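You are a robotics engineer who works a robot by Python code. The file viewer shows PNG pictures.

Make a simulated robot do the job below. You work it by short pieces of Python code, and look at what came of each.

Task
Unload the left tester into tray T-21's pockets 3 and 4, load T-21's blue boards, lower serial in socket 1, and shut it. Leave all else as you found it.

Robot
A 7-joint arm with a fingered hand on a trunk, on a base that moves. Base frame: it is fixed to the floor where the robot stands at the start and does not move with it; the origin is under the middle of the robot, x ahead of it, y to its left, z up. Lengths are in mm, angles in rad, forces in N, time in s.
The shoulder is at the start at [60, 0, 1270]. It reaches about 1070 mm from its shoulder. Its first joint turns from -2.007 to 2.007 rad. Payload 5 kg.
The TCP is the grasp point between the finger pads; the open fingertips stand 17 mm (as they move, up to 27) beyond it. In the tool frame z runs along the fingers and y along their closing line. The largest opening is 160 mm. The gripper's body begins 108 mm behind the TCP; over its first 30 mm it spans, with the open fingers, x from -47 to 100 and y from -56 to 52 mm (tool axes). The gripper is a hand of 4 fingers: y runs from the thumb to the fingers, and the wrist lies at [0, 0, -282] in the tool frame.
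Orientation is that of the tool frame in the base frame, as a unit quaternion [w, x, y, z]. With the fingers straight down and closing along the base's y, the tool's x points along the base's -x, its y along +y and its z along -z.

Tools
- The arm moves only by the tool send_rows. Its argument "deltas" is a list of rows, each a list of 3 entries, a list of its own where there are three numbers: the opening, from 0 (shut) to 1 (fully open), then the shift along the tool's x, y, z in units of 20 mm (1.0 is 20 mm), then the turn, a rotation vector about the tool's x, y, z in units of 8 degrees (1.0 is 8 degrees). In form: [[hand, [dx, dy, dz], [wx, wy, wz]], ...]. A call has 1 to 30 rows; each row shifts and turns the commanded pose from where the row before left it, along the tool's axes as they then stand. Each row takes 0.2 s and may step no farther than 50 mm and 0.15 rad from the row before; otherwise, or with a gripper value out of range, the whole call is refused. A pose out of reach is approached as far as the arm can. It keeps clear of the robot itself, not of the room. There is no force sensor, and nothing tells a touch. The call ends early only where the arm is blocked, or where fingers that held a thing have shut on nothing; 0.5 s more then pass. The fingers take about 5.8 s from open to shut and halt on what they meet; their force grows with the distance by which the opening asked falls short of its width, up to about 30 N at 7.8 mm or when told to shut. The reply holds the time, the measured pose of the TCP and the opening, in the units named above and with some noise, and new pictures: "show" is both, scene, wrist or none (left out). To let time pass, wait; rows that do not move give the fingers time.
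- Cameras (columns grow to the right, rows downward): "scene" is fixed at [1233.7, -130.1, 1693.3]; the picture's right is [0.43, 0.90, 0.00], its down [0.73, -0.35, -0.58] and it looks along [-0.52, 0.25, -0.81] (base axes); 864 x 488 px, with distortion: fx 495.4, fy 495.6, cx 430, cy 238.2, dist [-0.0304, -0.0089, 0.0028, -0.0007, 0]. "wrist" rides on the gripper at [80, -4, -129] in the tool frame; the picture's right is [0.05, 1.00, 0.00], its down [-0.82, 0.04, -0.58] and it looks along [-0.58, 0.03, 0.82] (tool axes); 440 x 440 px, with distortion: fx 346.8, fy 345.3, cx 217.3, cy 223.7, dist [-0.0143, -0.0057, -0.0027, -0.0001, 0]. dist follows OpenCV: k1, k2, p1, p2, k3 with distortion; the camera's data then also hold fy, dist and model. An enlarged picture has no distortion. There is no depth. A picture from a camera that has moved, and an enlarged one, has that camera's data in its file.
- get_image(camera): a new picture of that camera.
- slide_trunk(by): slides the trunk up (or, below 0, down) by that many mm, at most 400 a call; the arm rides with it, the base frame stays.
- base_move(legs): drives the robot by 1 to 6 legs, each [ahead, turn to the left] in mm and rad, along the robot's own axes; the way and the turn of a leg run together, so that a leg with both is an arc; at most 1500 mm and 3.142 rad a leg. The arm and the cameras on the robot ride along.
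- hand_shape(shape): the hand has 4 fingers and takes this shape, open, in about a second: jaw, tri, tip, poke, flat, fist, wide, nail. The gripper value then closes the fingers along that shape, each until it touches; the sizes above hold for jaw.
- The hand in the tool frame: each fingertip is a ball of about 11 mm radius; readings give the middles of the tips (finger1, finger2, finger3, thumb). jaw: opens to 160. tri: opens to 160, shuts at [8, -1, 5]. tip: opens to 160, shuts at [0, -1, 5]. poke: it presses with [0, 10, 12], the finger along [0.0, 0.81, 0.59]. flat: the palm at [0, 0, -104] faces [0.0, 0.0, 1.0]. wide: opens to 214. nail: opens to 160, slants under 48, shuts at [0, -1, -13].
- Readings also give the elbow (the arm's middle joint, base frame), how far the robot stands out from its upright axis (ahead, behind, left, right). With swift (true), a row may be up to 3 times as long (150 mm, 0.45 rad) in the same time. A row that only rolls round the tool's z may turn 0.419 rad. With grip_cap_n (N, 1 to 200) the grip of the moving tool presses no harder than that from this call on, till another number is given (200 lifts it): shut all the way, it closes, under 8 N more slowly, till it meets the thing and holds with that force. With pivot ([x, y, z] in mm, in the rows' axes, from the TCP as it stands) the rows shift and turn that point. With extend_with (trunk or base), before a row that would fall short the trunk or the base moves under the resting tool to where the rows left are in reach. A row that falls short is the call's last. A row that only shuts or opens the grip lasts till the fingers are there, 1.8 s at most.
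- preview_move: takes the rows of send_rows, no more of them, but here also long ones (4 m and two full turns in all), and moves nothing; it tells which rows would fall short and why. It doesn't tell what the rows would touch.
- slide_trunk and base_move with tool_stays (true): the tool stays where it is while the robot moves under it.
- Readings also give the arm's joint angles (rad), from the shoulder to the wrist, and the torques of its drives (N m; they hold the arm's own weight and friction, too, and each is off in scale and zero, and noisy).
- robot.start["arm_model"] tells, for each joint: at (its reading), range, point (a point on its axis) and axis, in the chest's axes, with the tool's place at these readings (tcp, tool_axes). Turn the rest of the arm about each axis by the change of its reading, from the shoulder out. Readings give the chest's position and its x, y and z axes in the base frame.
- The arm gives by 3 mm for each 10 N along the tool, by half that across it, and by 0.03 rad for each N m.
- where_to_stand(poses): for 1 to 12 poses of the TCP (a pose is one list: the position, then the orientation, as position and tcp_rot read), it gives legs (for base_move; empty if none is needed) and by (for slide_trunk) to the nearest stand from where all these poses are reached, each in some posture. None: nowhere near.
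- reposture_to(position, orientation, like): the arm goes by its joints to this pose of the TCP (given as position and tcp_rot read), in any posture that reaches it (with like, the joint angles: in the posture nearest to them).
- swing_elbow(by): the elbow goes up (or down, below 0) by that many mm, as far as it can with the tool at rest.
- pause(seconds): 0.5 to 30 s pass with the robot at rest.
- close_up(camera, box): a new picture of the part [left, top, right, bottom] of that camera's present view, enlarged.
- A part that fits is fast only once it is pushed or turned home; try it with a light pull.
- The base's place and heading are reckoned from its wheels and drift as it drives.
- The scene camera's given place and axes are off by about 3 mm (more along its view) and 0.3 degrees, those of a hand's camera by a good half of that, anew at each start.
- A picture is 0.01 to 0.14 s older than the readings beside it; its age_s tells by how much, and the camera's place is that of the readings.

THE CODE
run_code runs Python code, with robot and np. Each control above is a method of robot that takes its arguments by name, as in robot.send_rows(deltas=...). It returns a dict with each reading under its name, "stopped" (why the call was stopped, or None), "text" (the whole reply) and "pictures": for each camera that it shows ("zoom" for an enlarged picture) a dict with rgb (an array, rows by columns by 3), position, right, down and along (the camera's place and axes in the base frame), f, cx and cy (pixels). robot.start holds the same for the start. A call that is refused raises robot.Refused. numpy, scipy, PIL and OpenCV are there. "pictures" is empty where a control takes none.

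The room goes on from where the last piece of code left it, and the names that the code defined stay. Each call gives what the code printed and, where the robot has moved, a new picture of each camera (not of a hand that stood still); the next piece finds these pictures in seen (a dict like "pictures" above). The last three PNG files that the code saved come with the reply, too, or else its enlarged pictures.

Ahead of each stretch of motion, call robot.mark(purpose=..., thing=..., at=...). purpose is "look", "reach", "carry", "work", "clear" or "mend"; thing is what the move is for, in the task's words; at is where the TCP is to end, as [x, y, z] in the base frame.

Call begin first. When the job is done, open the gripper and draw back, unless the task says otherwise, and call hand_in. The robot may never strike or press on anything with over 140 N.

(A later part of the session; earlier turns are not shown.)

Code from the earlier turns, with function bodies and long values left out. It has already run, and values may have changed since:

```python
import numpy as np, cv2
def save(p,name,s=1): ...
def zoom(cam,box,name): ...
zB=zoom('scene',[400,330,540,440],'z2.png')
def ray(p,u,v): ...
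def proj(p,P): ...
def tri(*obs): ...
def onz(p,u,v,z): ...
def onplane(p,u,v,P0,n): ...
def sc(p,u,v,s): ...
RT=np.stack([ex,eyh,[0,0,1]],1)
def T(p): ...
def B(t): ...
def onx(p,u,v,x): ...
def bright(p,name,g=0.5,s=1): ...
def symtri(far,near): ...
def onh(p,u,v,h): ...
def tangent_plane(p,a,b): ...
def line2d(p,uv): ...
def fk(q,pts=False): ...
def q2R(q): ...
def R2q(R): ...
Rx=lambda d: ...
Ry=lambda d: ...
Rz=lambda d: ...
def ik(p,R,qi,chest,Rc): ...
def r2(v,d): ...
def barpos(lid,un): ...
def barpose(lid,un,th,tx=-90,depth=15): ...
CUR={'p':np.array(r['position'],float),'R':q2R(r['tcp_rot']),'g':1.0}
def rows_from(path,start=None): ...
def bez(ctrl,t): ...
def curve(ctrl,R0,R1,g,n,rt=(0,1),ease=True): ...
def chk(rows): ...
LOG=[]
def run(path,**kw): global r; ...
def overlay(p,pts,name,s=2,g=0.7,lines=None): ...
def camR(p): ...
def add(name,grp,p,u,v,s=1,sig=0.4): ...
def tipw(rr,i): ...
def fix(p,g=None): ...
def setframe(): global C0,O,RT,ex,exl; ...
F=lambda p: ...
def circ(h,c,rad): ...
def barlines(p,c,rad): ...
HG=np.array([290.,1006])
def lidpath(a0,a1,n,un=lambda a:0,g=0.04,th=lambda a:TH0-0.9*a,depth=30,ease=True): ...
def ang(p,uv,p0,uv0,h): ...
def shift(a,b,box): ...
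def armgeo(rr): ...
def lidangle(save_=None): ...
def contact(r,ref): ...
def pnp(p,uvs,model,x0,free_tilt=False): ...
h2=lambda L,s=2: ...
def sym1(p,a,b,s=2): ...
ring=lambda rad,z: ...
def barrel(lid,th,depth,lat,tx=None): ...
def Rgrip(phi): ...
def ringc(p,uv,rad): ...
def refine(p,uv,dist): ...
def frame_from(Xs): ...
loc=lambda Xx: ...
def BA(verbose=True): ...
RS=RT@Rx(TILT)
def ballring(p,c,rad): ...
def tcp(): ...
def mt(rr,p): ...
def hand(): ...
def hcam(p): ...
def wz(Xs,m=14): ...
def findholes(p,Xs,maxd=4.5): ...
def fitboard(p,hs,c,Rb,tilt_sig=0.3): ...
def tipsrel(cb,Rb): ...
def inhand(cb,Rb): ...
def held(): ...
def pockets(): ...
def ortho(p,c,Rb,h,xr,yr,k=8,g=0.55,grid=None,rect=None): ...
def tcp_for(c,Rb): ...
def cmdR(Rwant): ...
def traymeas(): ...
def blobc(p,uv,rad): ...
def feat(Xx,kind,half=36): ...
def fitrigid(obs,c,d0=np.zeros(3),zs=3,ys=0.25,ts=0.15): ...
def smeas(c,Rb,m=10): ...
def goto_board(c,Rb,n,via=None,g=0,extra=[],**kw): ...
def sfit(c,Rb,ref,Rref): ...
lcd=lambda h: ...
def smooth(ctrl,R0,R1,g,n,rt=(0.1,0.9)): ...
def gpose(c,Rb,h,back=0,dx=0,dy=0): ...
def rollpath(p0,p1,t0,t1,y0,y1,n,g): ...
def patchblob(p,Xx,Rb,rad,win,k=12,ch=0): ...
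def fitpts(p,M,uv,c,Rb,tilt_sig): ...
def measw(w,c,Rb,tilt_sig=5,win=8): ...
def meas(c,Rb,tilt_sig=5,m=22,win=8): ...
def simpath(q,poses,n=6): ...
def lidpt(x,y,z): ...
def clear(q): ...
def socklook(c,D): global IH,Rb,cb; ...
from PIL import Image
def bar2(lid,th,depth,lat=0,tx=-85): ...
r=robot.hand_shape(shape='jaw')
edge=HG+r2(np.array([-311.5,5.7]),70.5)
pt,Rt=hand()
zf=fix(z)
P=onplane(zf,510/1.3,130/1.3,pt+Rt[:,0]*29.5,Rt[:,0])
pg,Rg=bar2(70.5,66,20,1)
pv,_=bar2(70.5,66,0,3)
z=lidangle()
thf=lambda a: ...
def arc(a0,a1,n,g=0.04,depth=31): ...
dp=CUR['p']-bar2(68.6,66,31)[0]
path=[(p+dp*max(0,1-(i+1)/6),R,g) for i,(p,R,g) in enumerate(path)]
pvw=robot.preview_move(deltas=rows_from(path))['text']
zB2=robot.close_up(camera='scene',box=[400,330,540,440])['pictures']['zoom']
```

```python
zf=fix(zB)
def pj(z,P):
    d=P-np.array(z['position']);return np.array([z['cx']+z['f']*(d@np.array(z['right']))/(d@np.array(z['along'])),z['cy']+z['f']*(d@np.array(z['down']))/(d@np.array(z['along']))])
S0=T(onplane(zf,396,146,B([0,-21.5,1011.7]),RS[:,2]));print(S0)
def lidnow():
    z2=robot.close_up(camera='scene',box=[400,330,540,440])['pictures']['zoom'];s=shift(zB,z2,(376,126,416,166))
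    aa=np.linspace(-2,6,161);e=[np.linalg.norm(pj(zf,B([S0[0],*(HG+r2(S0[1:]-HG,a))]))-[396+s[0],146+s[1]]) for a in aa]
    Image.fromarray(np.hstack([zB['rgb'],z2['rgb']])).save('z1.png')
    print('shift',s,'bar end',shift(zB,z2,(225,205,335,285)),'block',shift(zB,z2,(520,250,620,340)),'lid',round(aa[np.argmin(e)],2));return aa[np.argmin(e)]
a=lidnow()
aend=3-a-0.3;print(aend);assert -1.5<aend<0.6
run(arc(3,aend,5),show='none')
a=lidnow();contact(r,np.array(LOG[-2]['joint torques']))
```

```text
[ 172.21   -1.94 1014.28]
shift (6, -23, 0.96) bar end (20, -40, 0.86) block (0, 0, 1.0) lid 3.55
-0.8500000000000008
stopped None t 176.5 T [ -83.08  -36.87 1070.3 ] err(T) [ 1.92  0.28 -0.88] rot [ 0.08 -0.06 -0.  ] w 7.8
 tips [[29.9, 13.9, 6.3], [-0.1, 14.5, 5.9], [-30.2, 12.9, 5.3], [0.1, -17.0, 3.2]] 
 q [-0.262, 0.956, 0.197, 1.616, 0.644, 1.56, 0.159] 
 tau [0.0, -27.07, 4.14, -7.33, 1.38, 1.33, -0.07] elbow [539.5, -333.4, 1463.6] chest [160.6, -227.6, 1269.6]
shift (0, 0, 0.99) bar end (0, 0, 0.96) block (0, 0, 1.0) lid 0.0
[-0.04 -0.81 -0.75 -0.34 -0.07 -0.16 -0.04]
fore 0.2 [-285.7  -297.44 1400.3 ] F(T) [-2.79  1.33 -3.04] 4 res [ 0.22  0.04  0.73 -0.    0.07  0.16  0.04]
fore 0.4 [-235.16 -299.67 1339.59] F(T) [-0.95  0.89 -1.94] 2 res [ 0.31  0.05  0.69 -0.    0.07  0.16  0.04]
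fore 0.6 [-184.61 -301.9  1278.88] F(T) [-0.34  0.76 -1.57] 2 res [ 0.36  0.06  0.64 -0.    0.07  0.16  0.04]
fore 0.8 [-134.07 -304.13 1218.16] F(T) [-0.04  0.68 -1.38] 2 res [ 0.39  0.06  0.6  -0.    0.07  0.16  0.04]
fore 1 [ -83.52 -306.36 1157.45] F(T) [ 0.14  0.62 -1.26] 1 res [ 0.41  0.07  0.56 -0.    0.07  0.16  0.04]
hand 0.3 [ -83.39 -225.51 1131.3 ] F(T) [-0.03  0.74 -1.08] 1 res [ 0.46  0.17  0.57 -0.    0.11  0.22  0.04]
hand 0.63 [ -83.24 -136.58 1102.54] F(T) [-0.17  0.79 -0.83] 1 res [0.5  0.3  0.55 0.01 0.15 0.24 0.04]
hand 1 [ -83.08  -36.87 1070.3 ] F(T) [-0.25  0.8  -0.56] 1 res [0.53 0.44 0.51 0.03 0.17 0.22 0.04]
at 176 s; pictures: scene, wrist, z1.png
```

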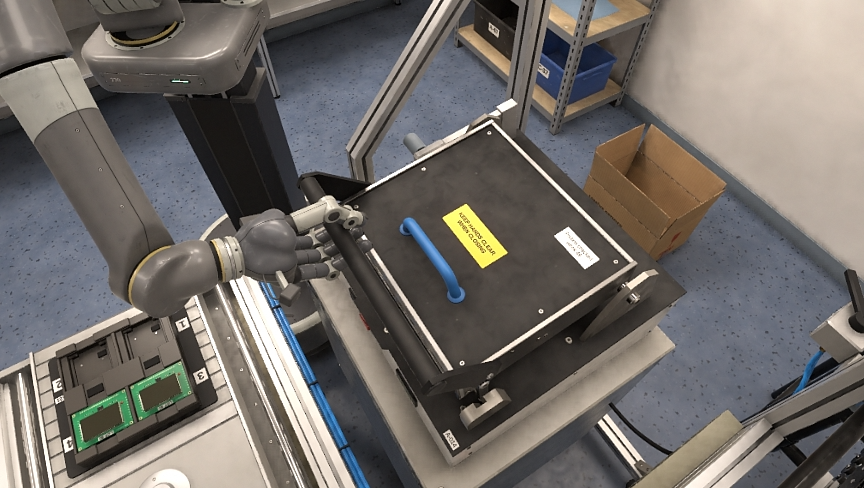

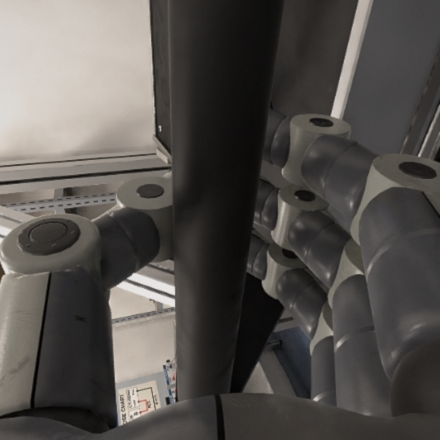

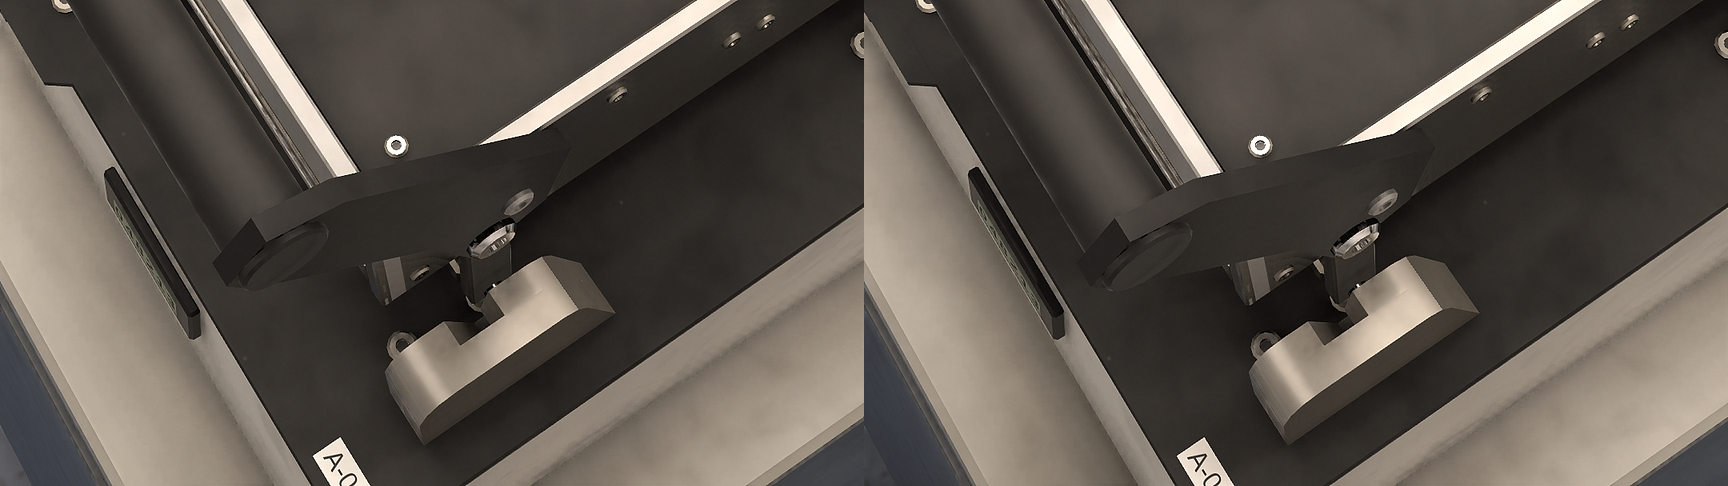

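```python
p0=CUR['p'].copy();Rg=CUR['R']
pe,_=bar2(0,72,-110,4);pv,_=bar2(0,72,15,2)
robot.mark(purpose='clear',thing="left tester's lid handle",at=[float(v) for v in pe])
path=[(p0,Rg,0.36)]+curve([p0,pv,pe],Rg,Rg,lambda t:0.36 if t<0.4 else 0.55,9)
pvw=robot.preview_move(deltas=rows_from(path))['text'];print(pvw);assert 'every row' in pvw
run(path,show='none')
a=lidnow()
s=robot.get_image(camera='scene')['pictures']['scene'];s0=robot.start['pictures']['scene']
Image.fromarray(np.vstack([s0['rgb'],s['rgb']])).resize((1296,1464),Image.LANCZOS).save('a.png')
z=robot.close_up(camera='scene',box=[30,290,240,488])['pictures']['zoom'];overlay(z,[],'z3.png',2,0.7)
```

```text
every row is in reach
fingertips at the last pose, as now bent (base frame): [[811.0, -178.0, 1108.0], [781.0, -181.0, 1108.0], [751.0, -184.0, 1109.0], [780.0, -174.0, 1139.0]]
stopped None t 179.6 T [ -84.23 -168.25 1122.9 ] err(T) [ 0.77  0.63 -0.9 ] rot [-0.09 -0.14 -0.07] w 87.1
 tips [[30.6, 53.7, 6.1], [0.5, 53.8, 5.6], [-29.8, 53.9, 6.5], [-0.4, -56.0, 4.5]] 
 q [-0.077, 0.925, 0.182, 1.485, 0.37, 1.838, 0.136] 
 tau [1.04, -27.55, 4.9, -7.98, 1.64, 1.5, -0.05] elbow [516.9, -389.4, 1472.0] chest [160.6, -227.4, 1269.5]
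shift (0, 0, 0.99) bar end (0, 0, 0.98) block (0, 0, 1.0) lid 0.0
at 180 s; pictures: scene, wrist, z1.png, a.png, z3.png
```

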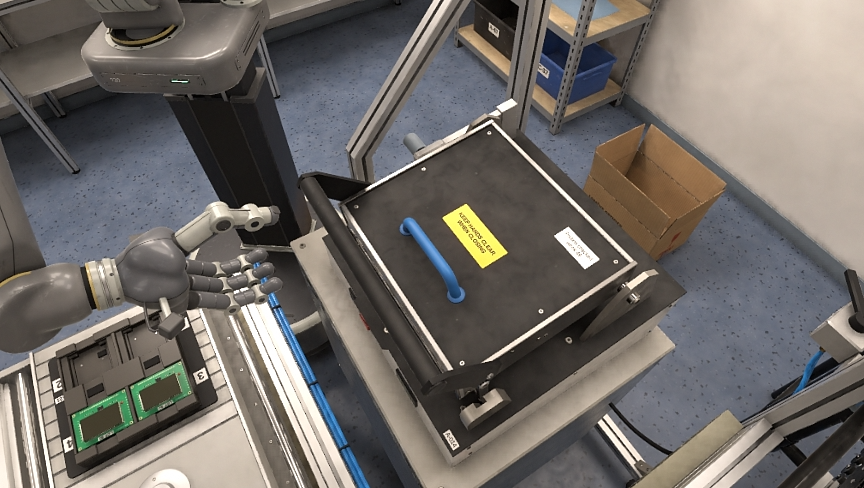

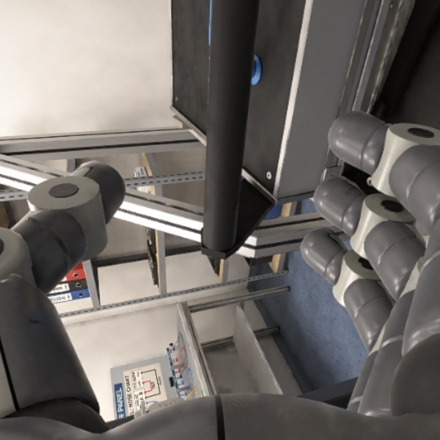

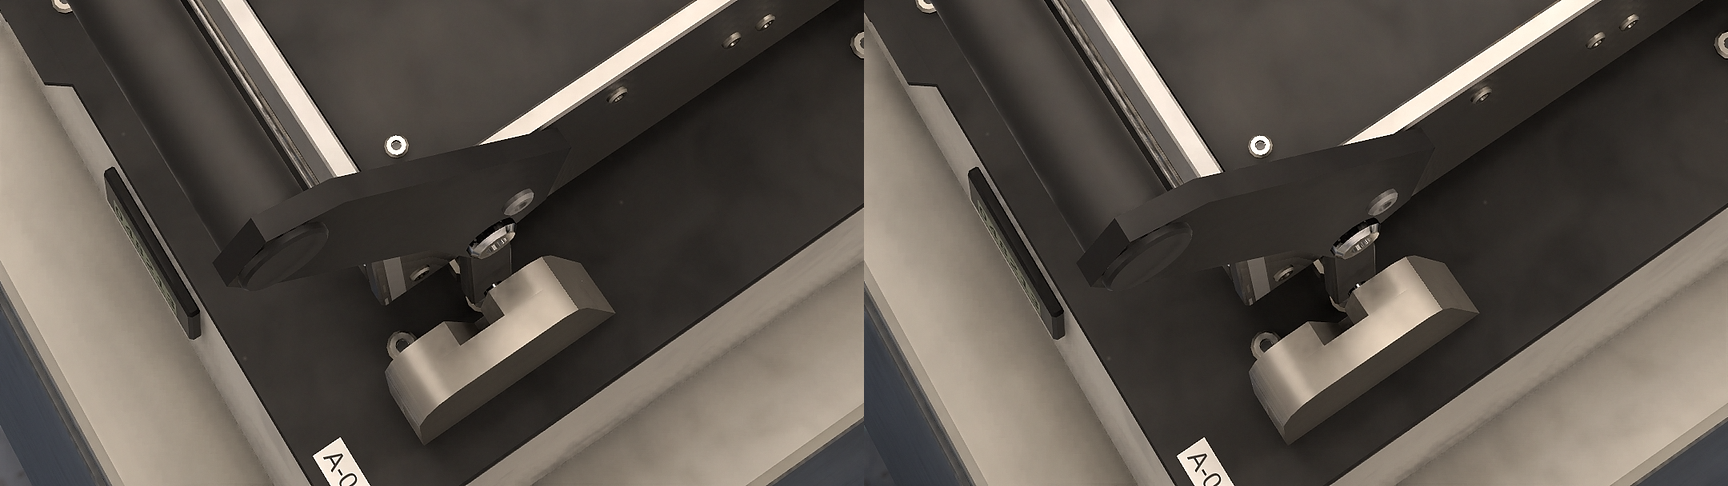

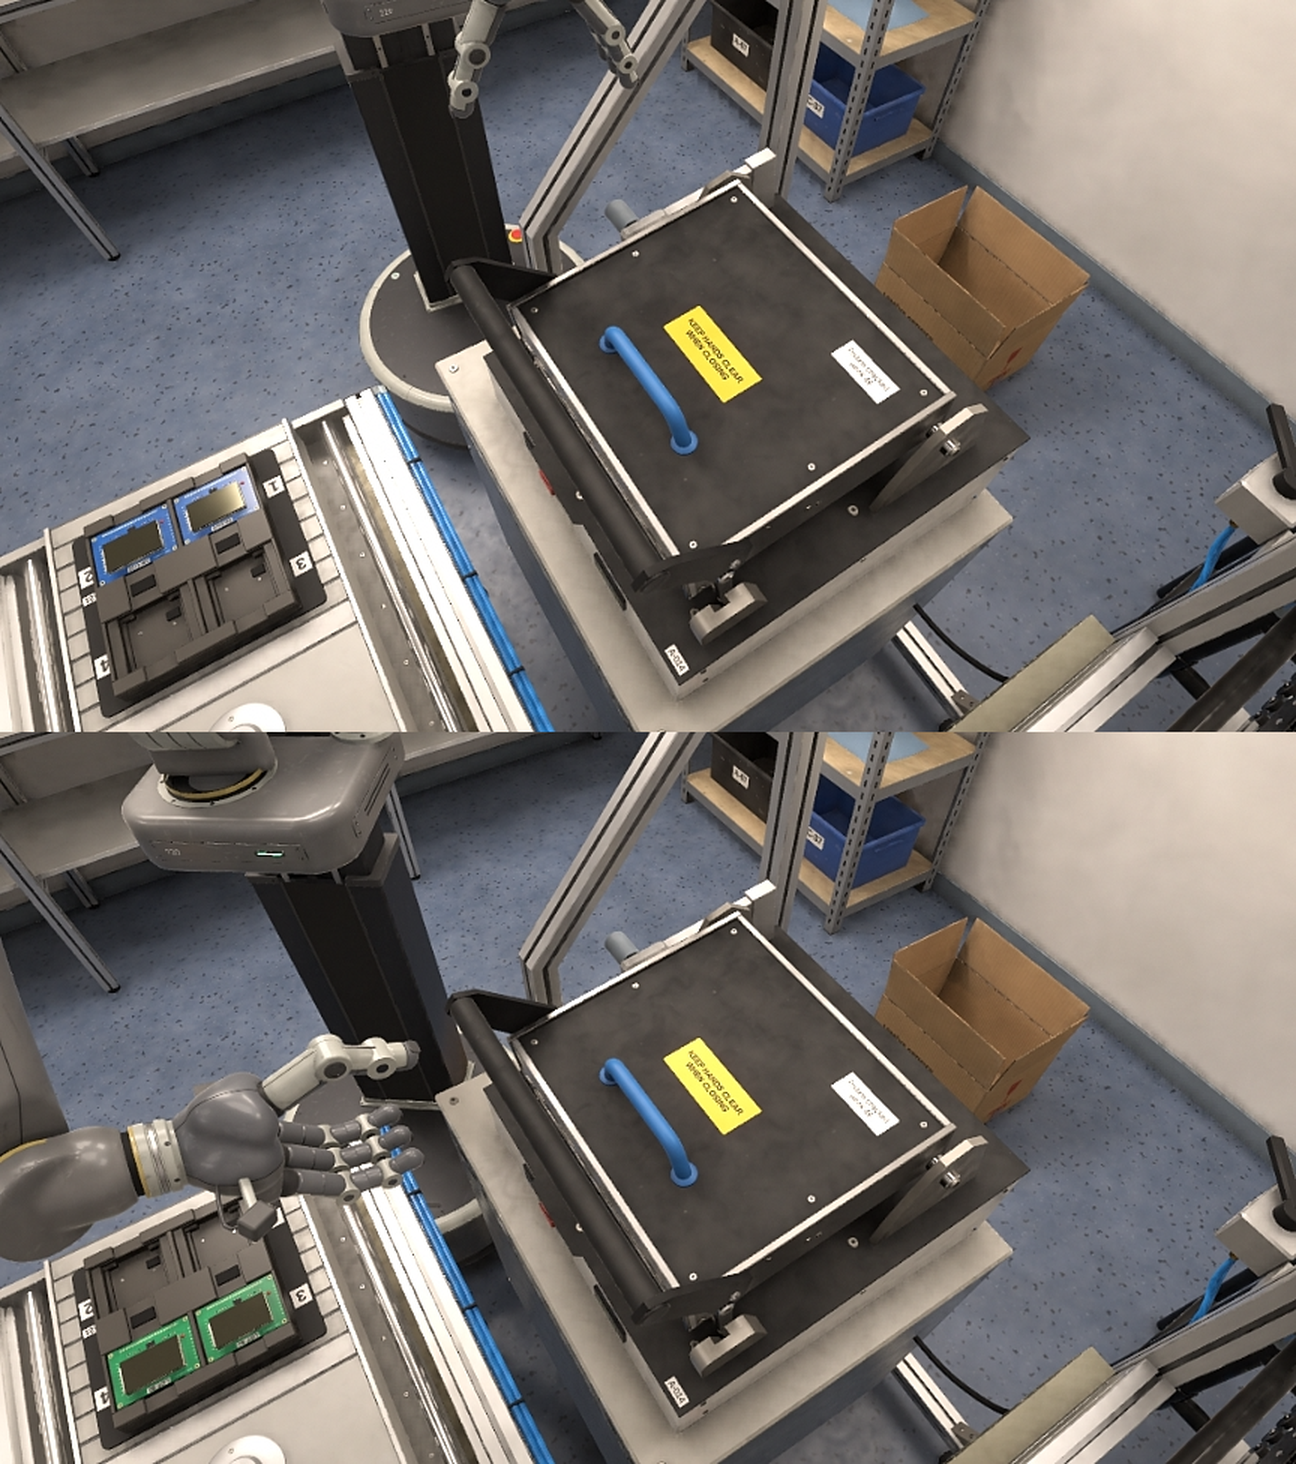

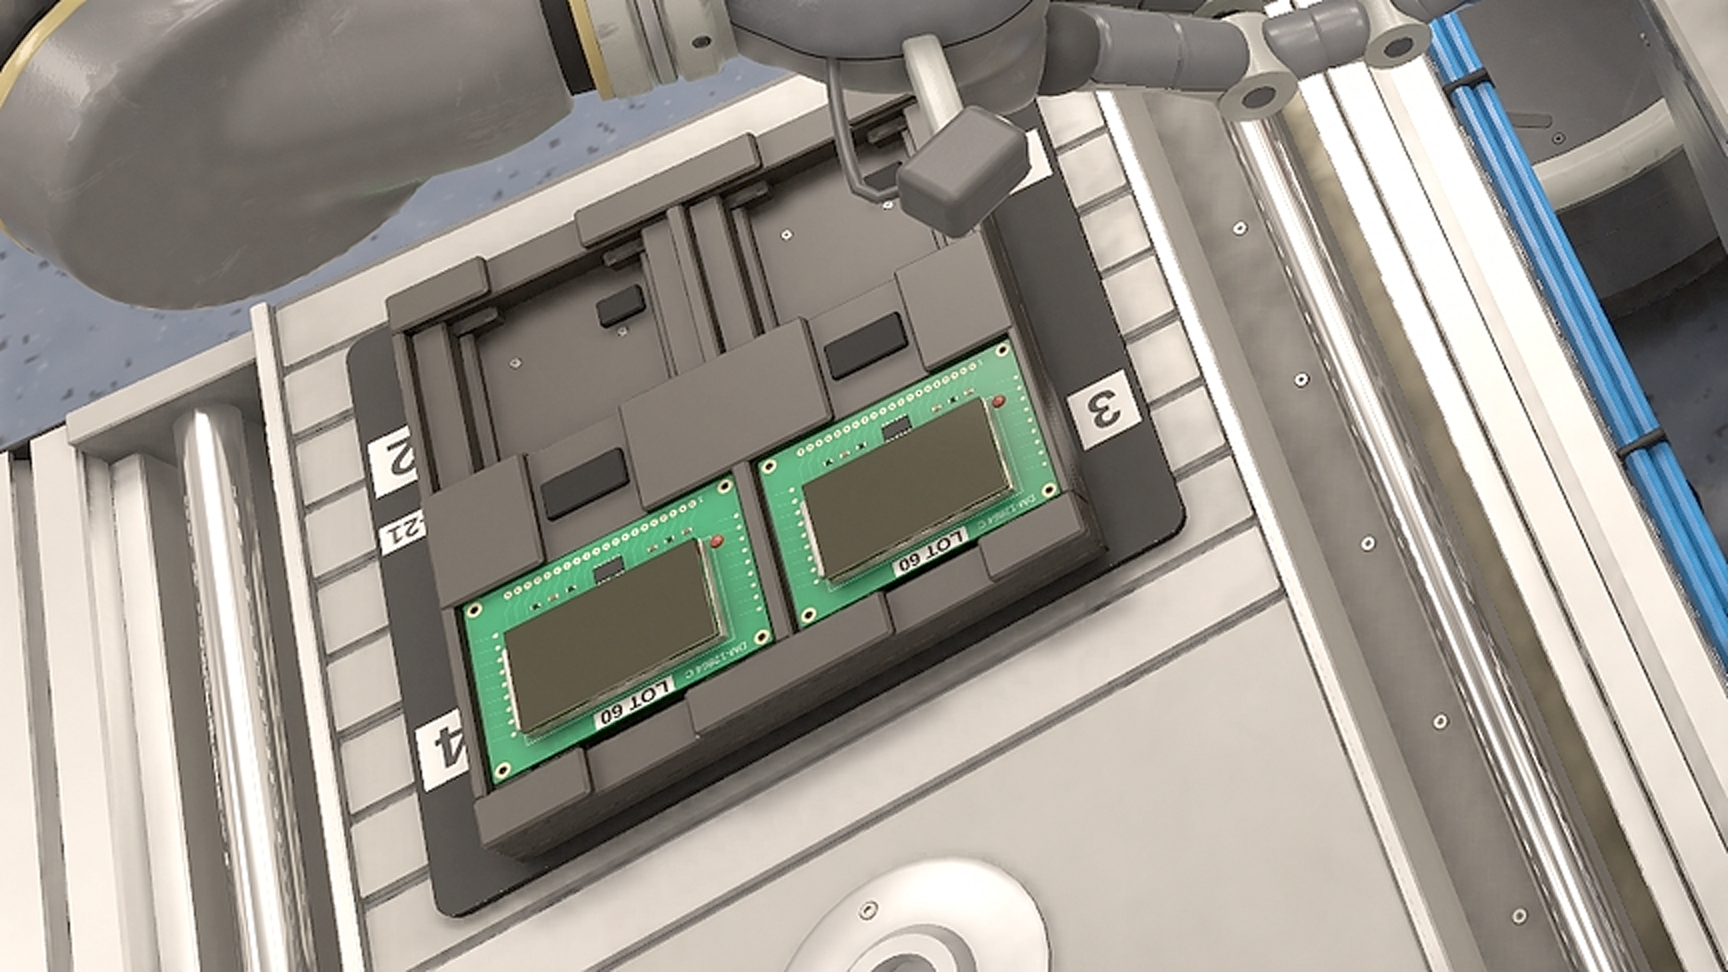

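Request:
hand_in()

```text
Handed in.
```

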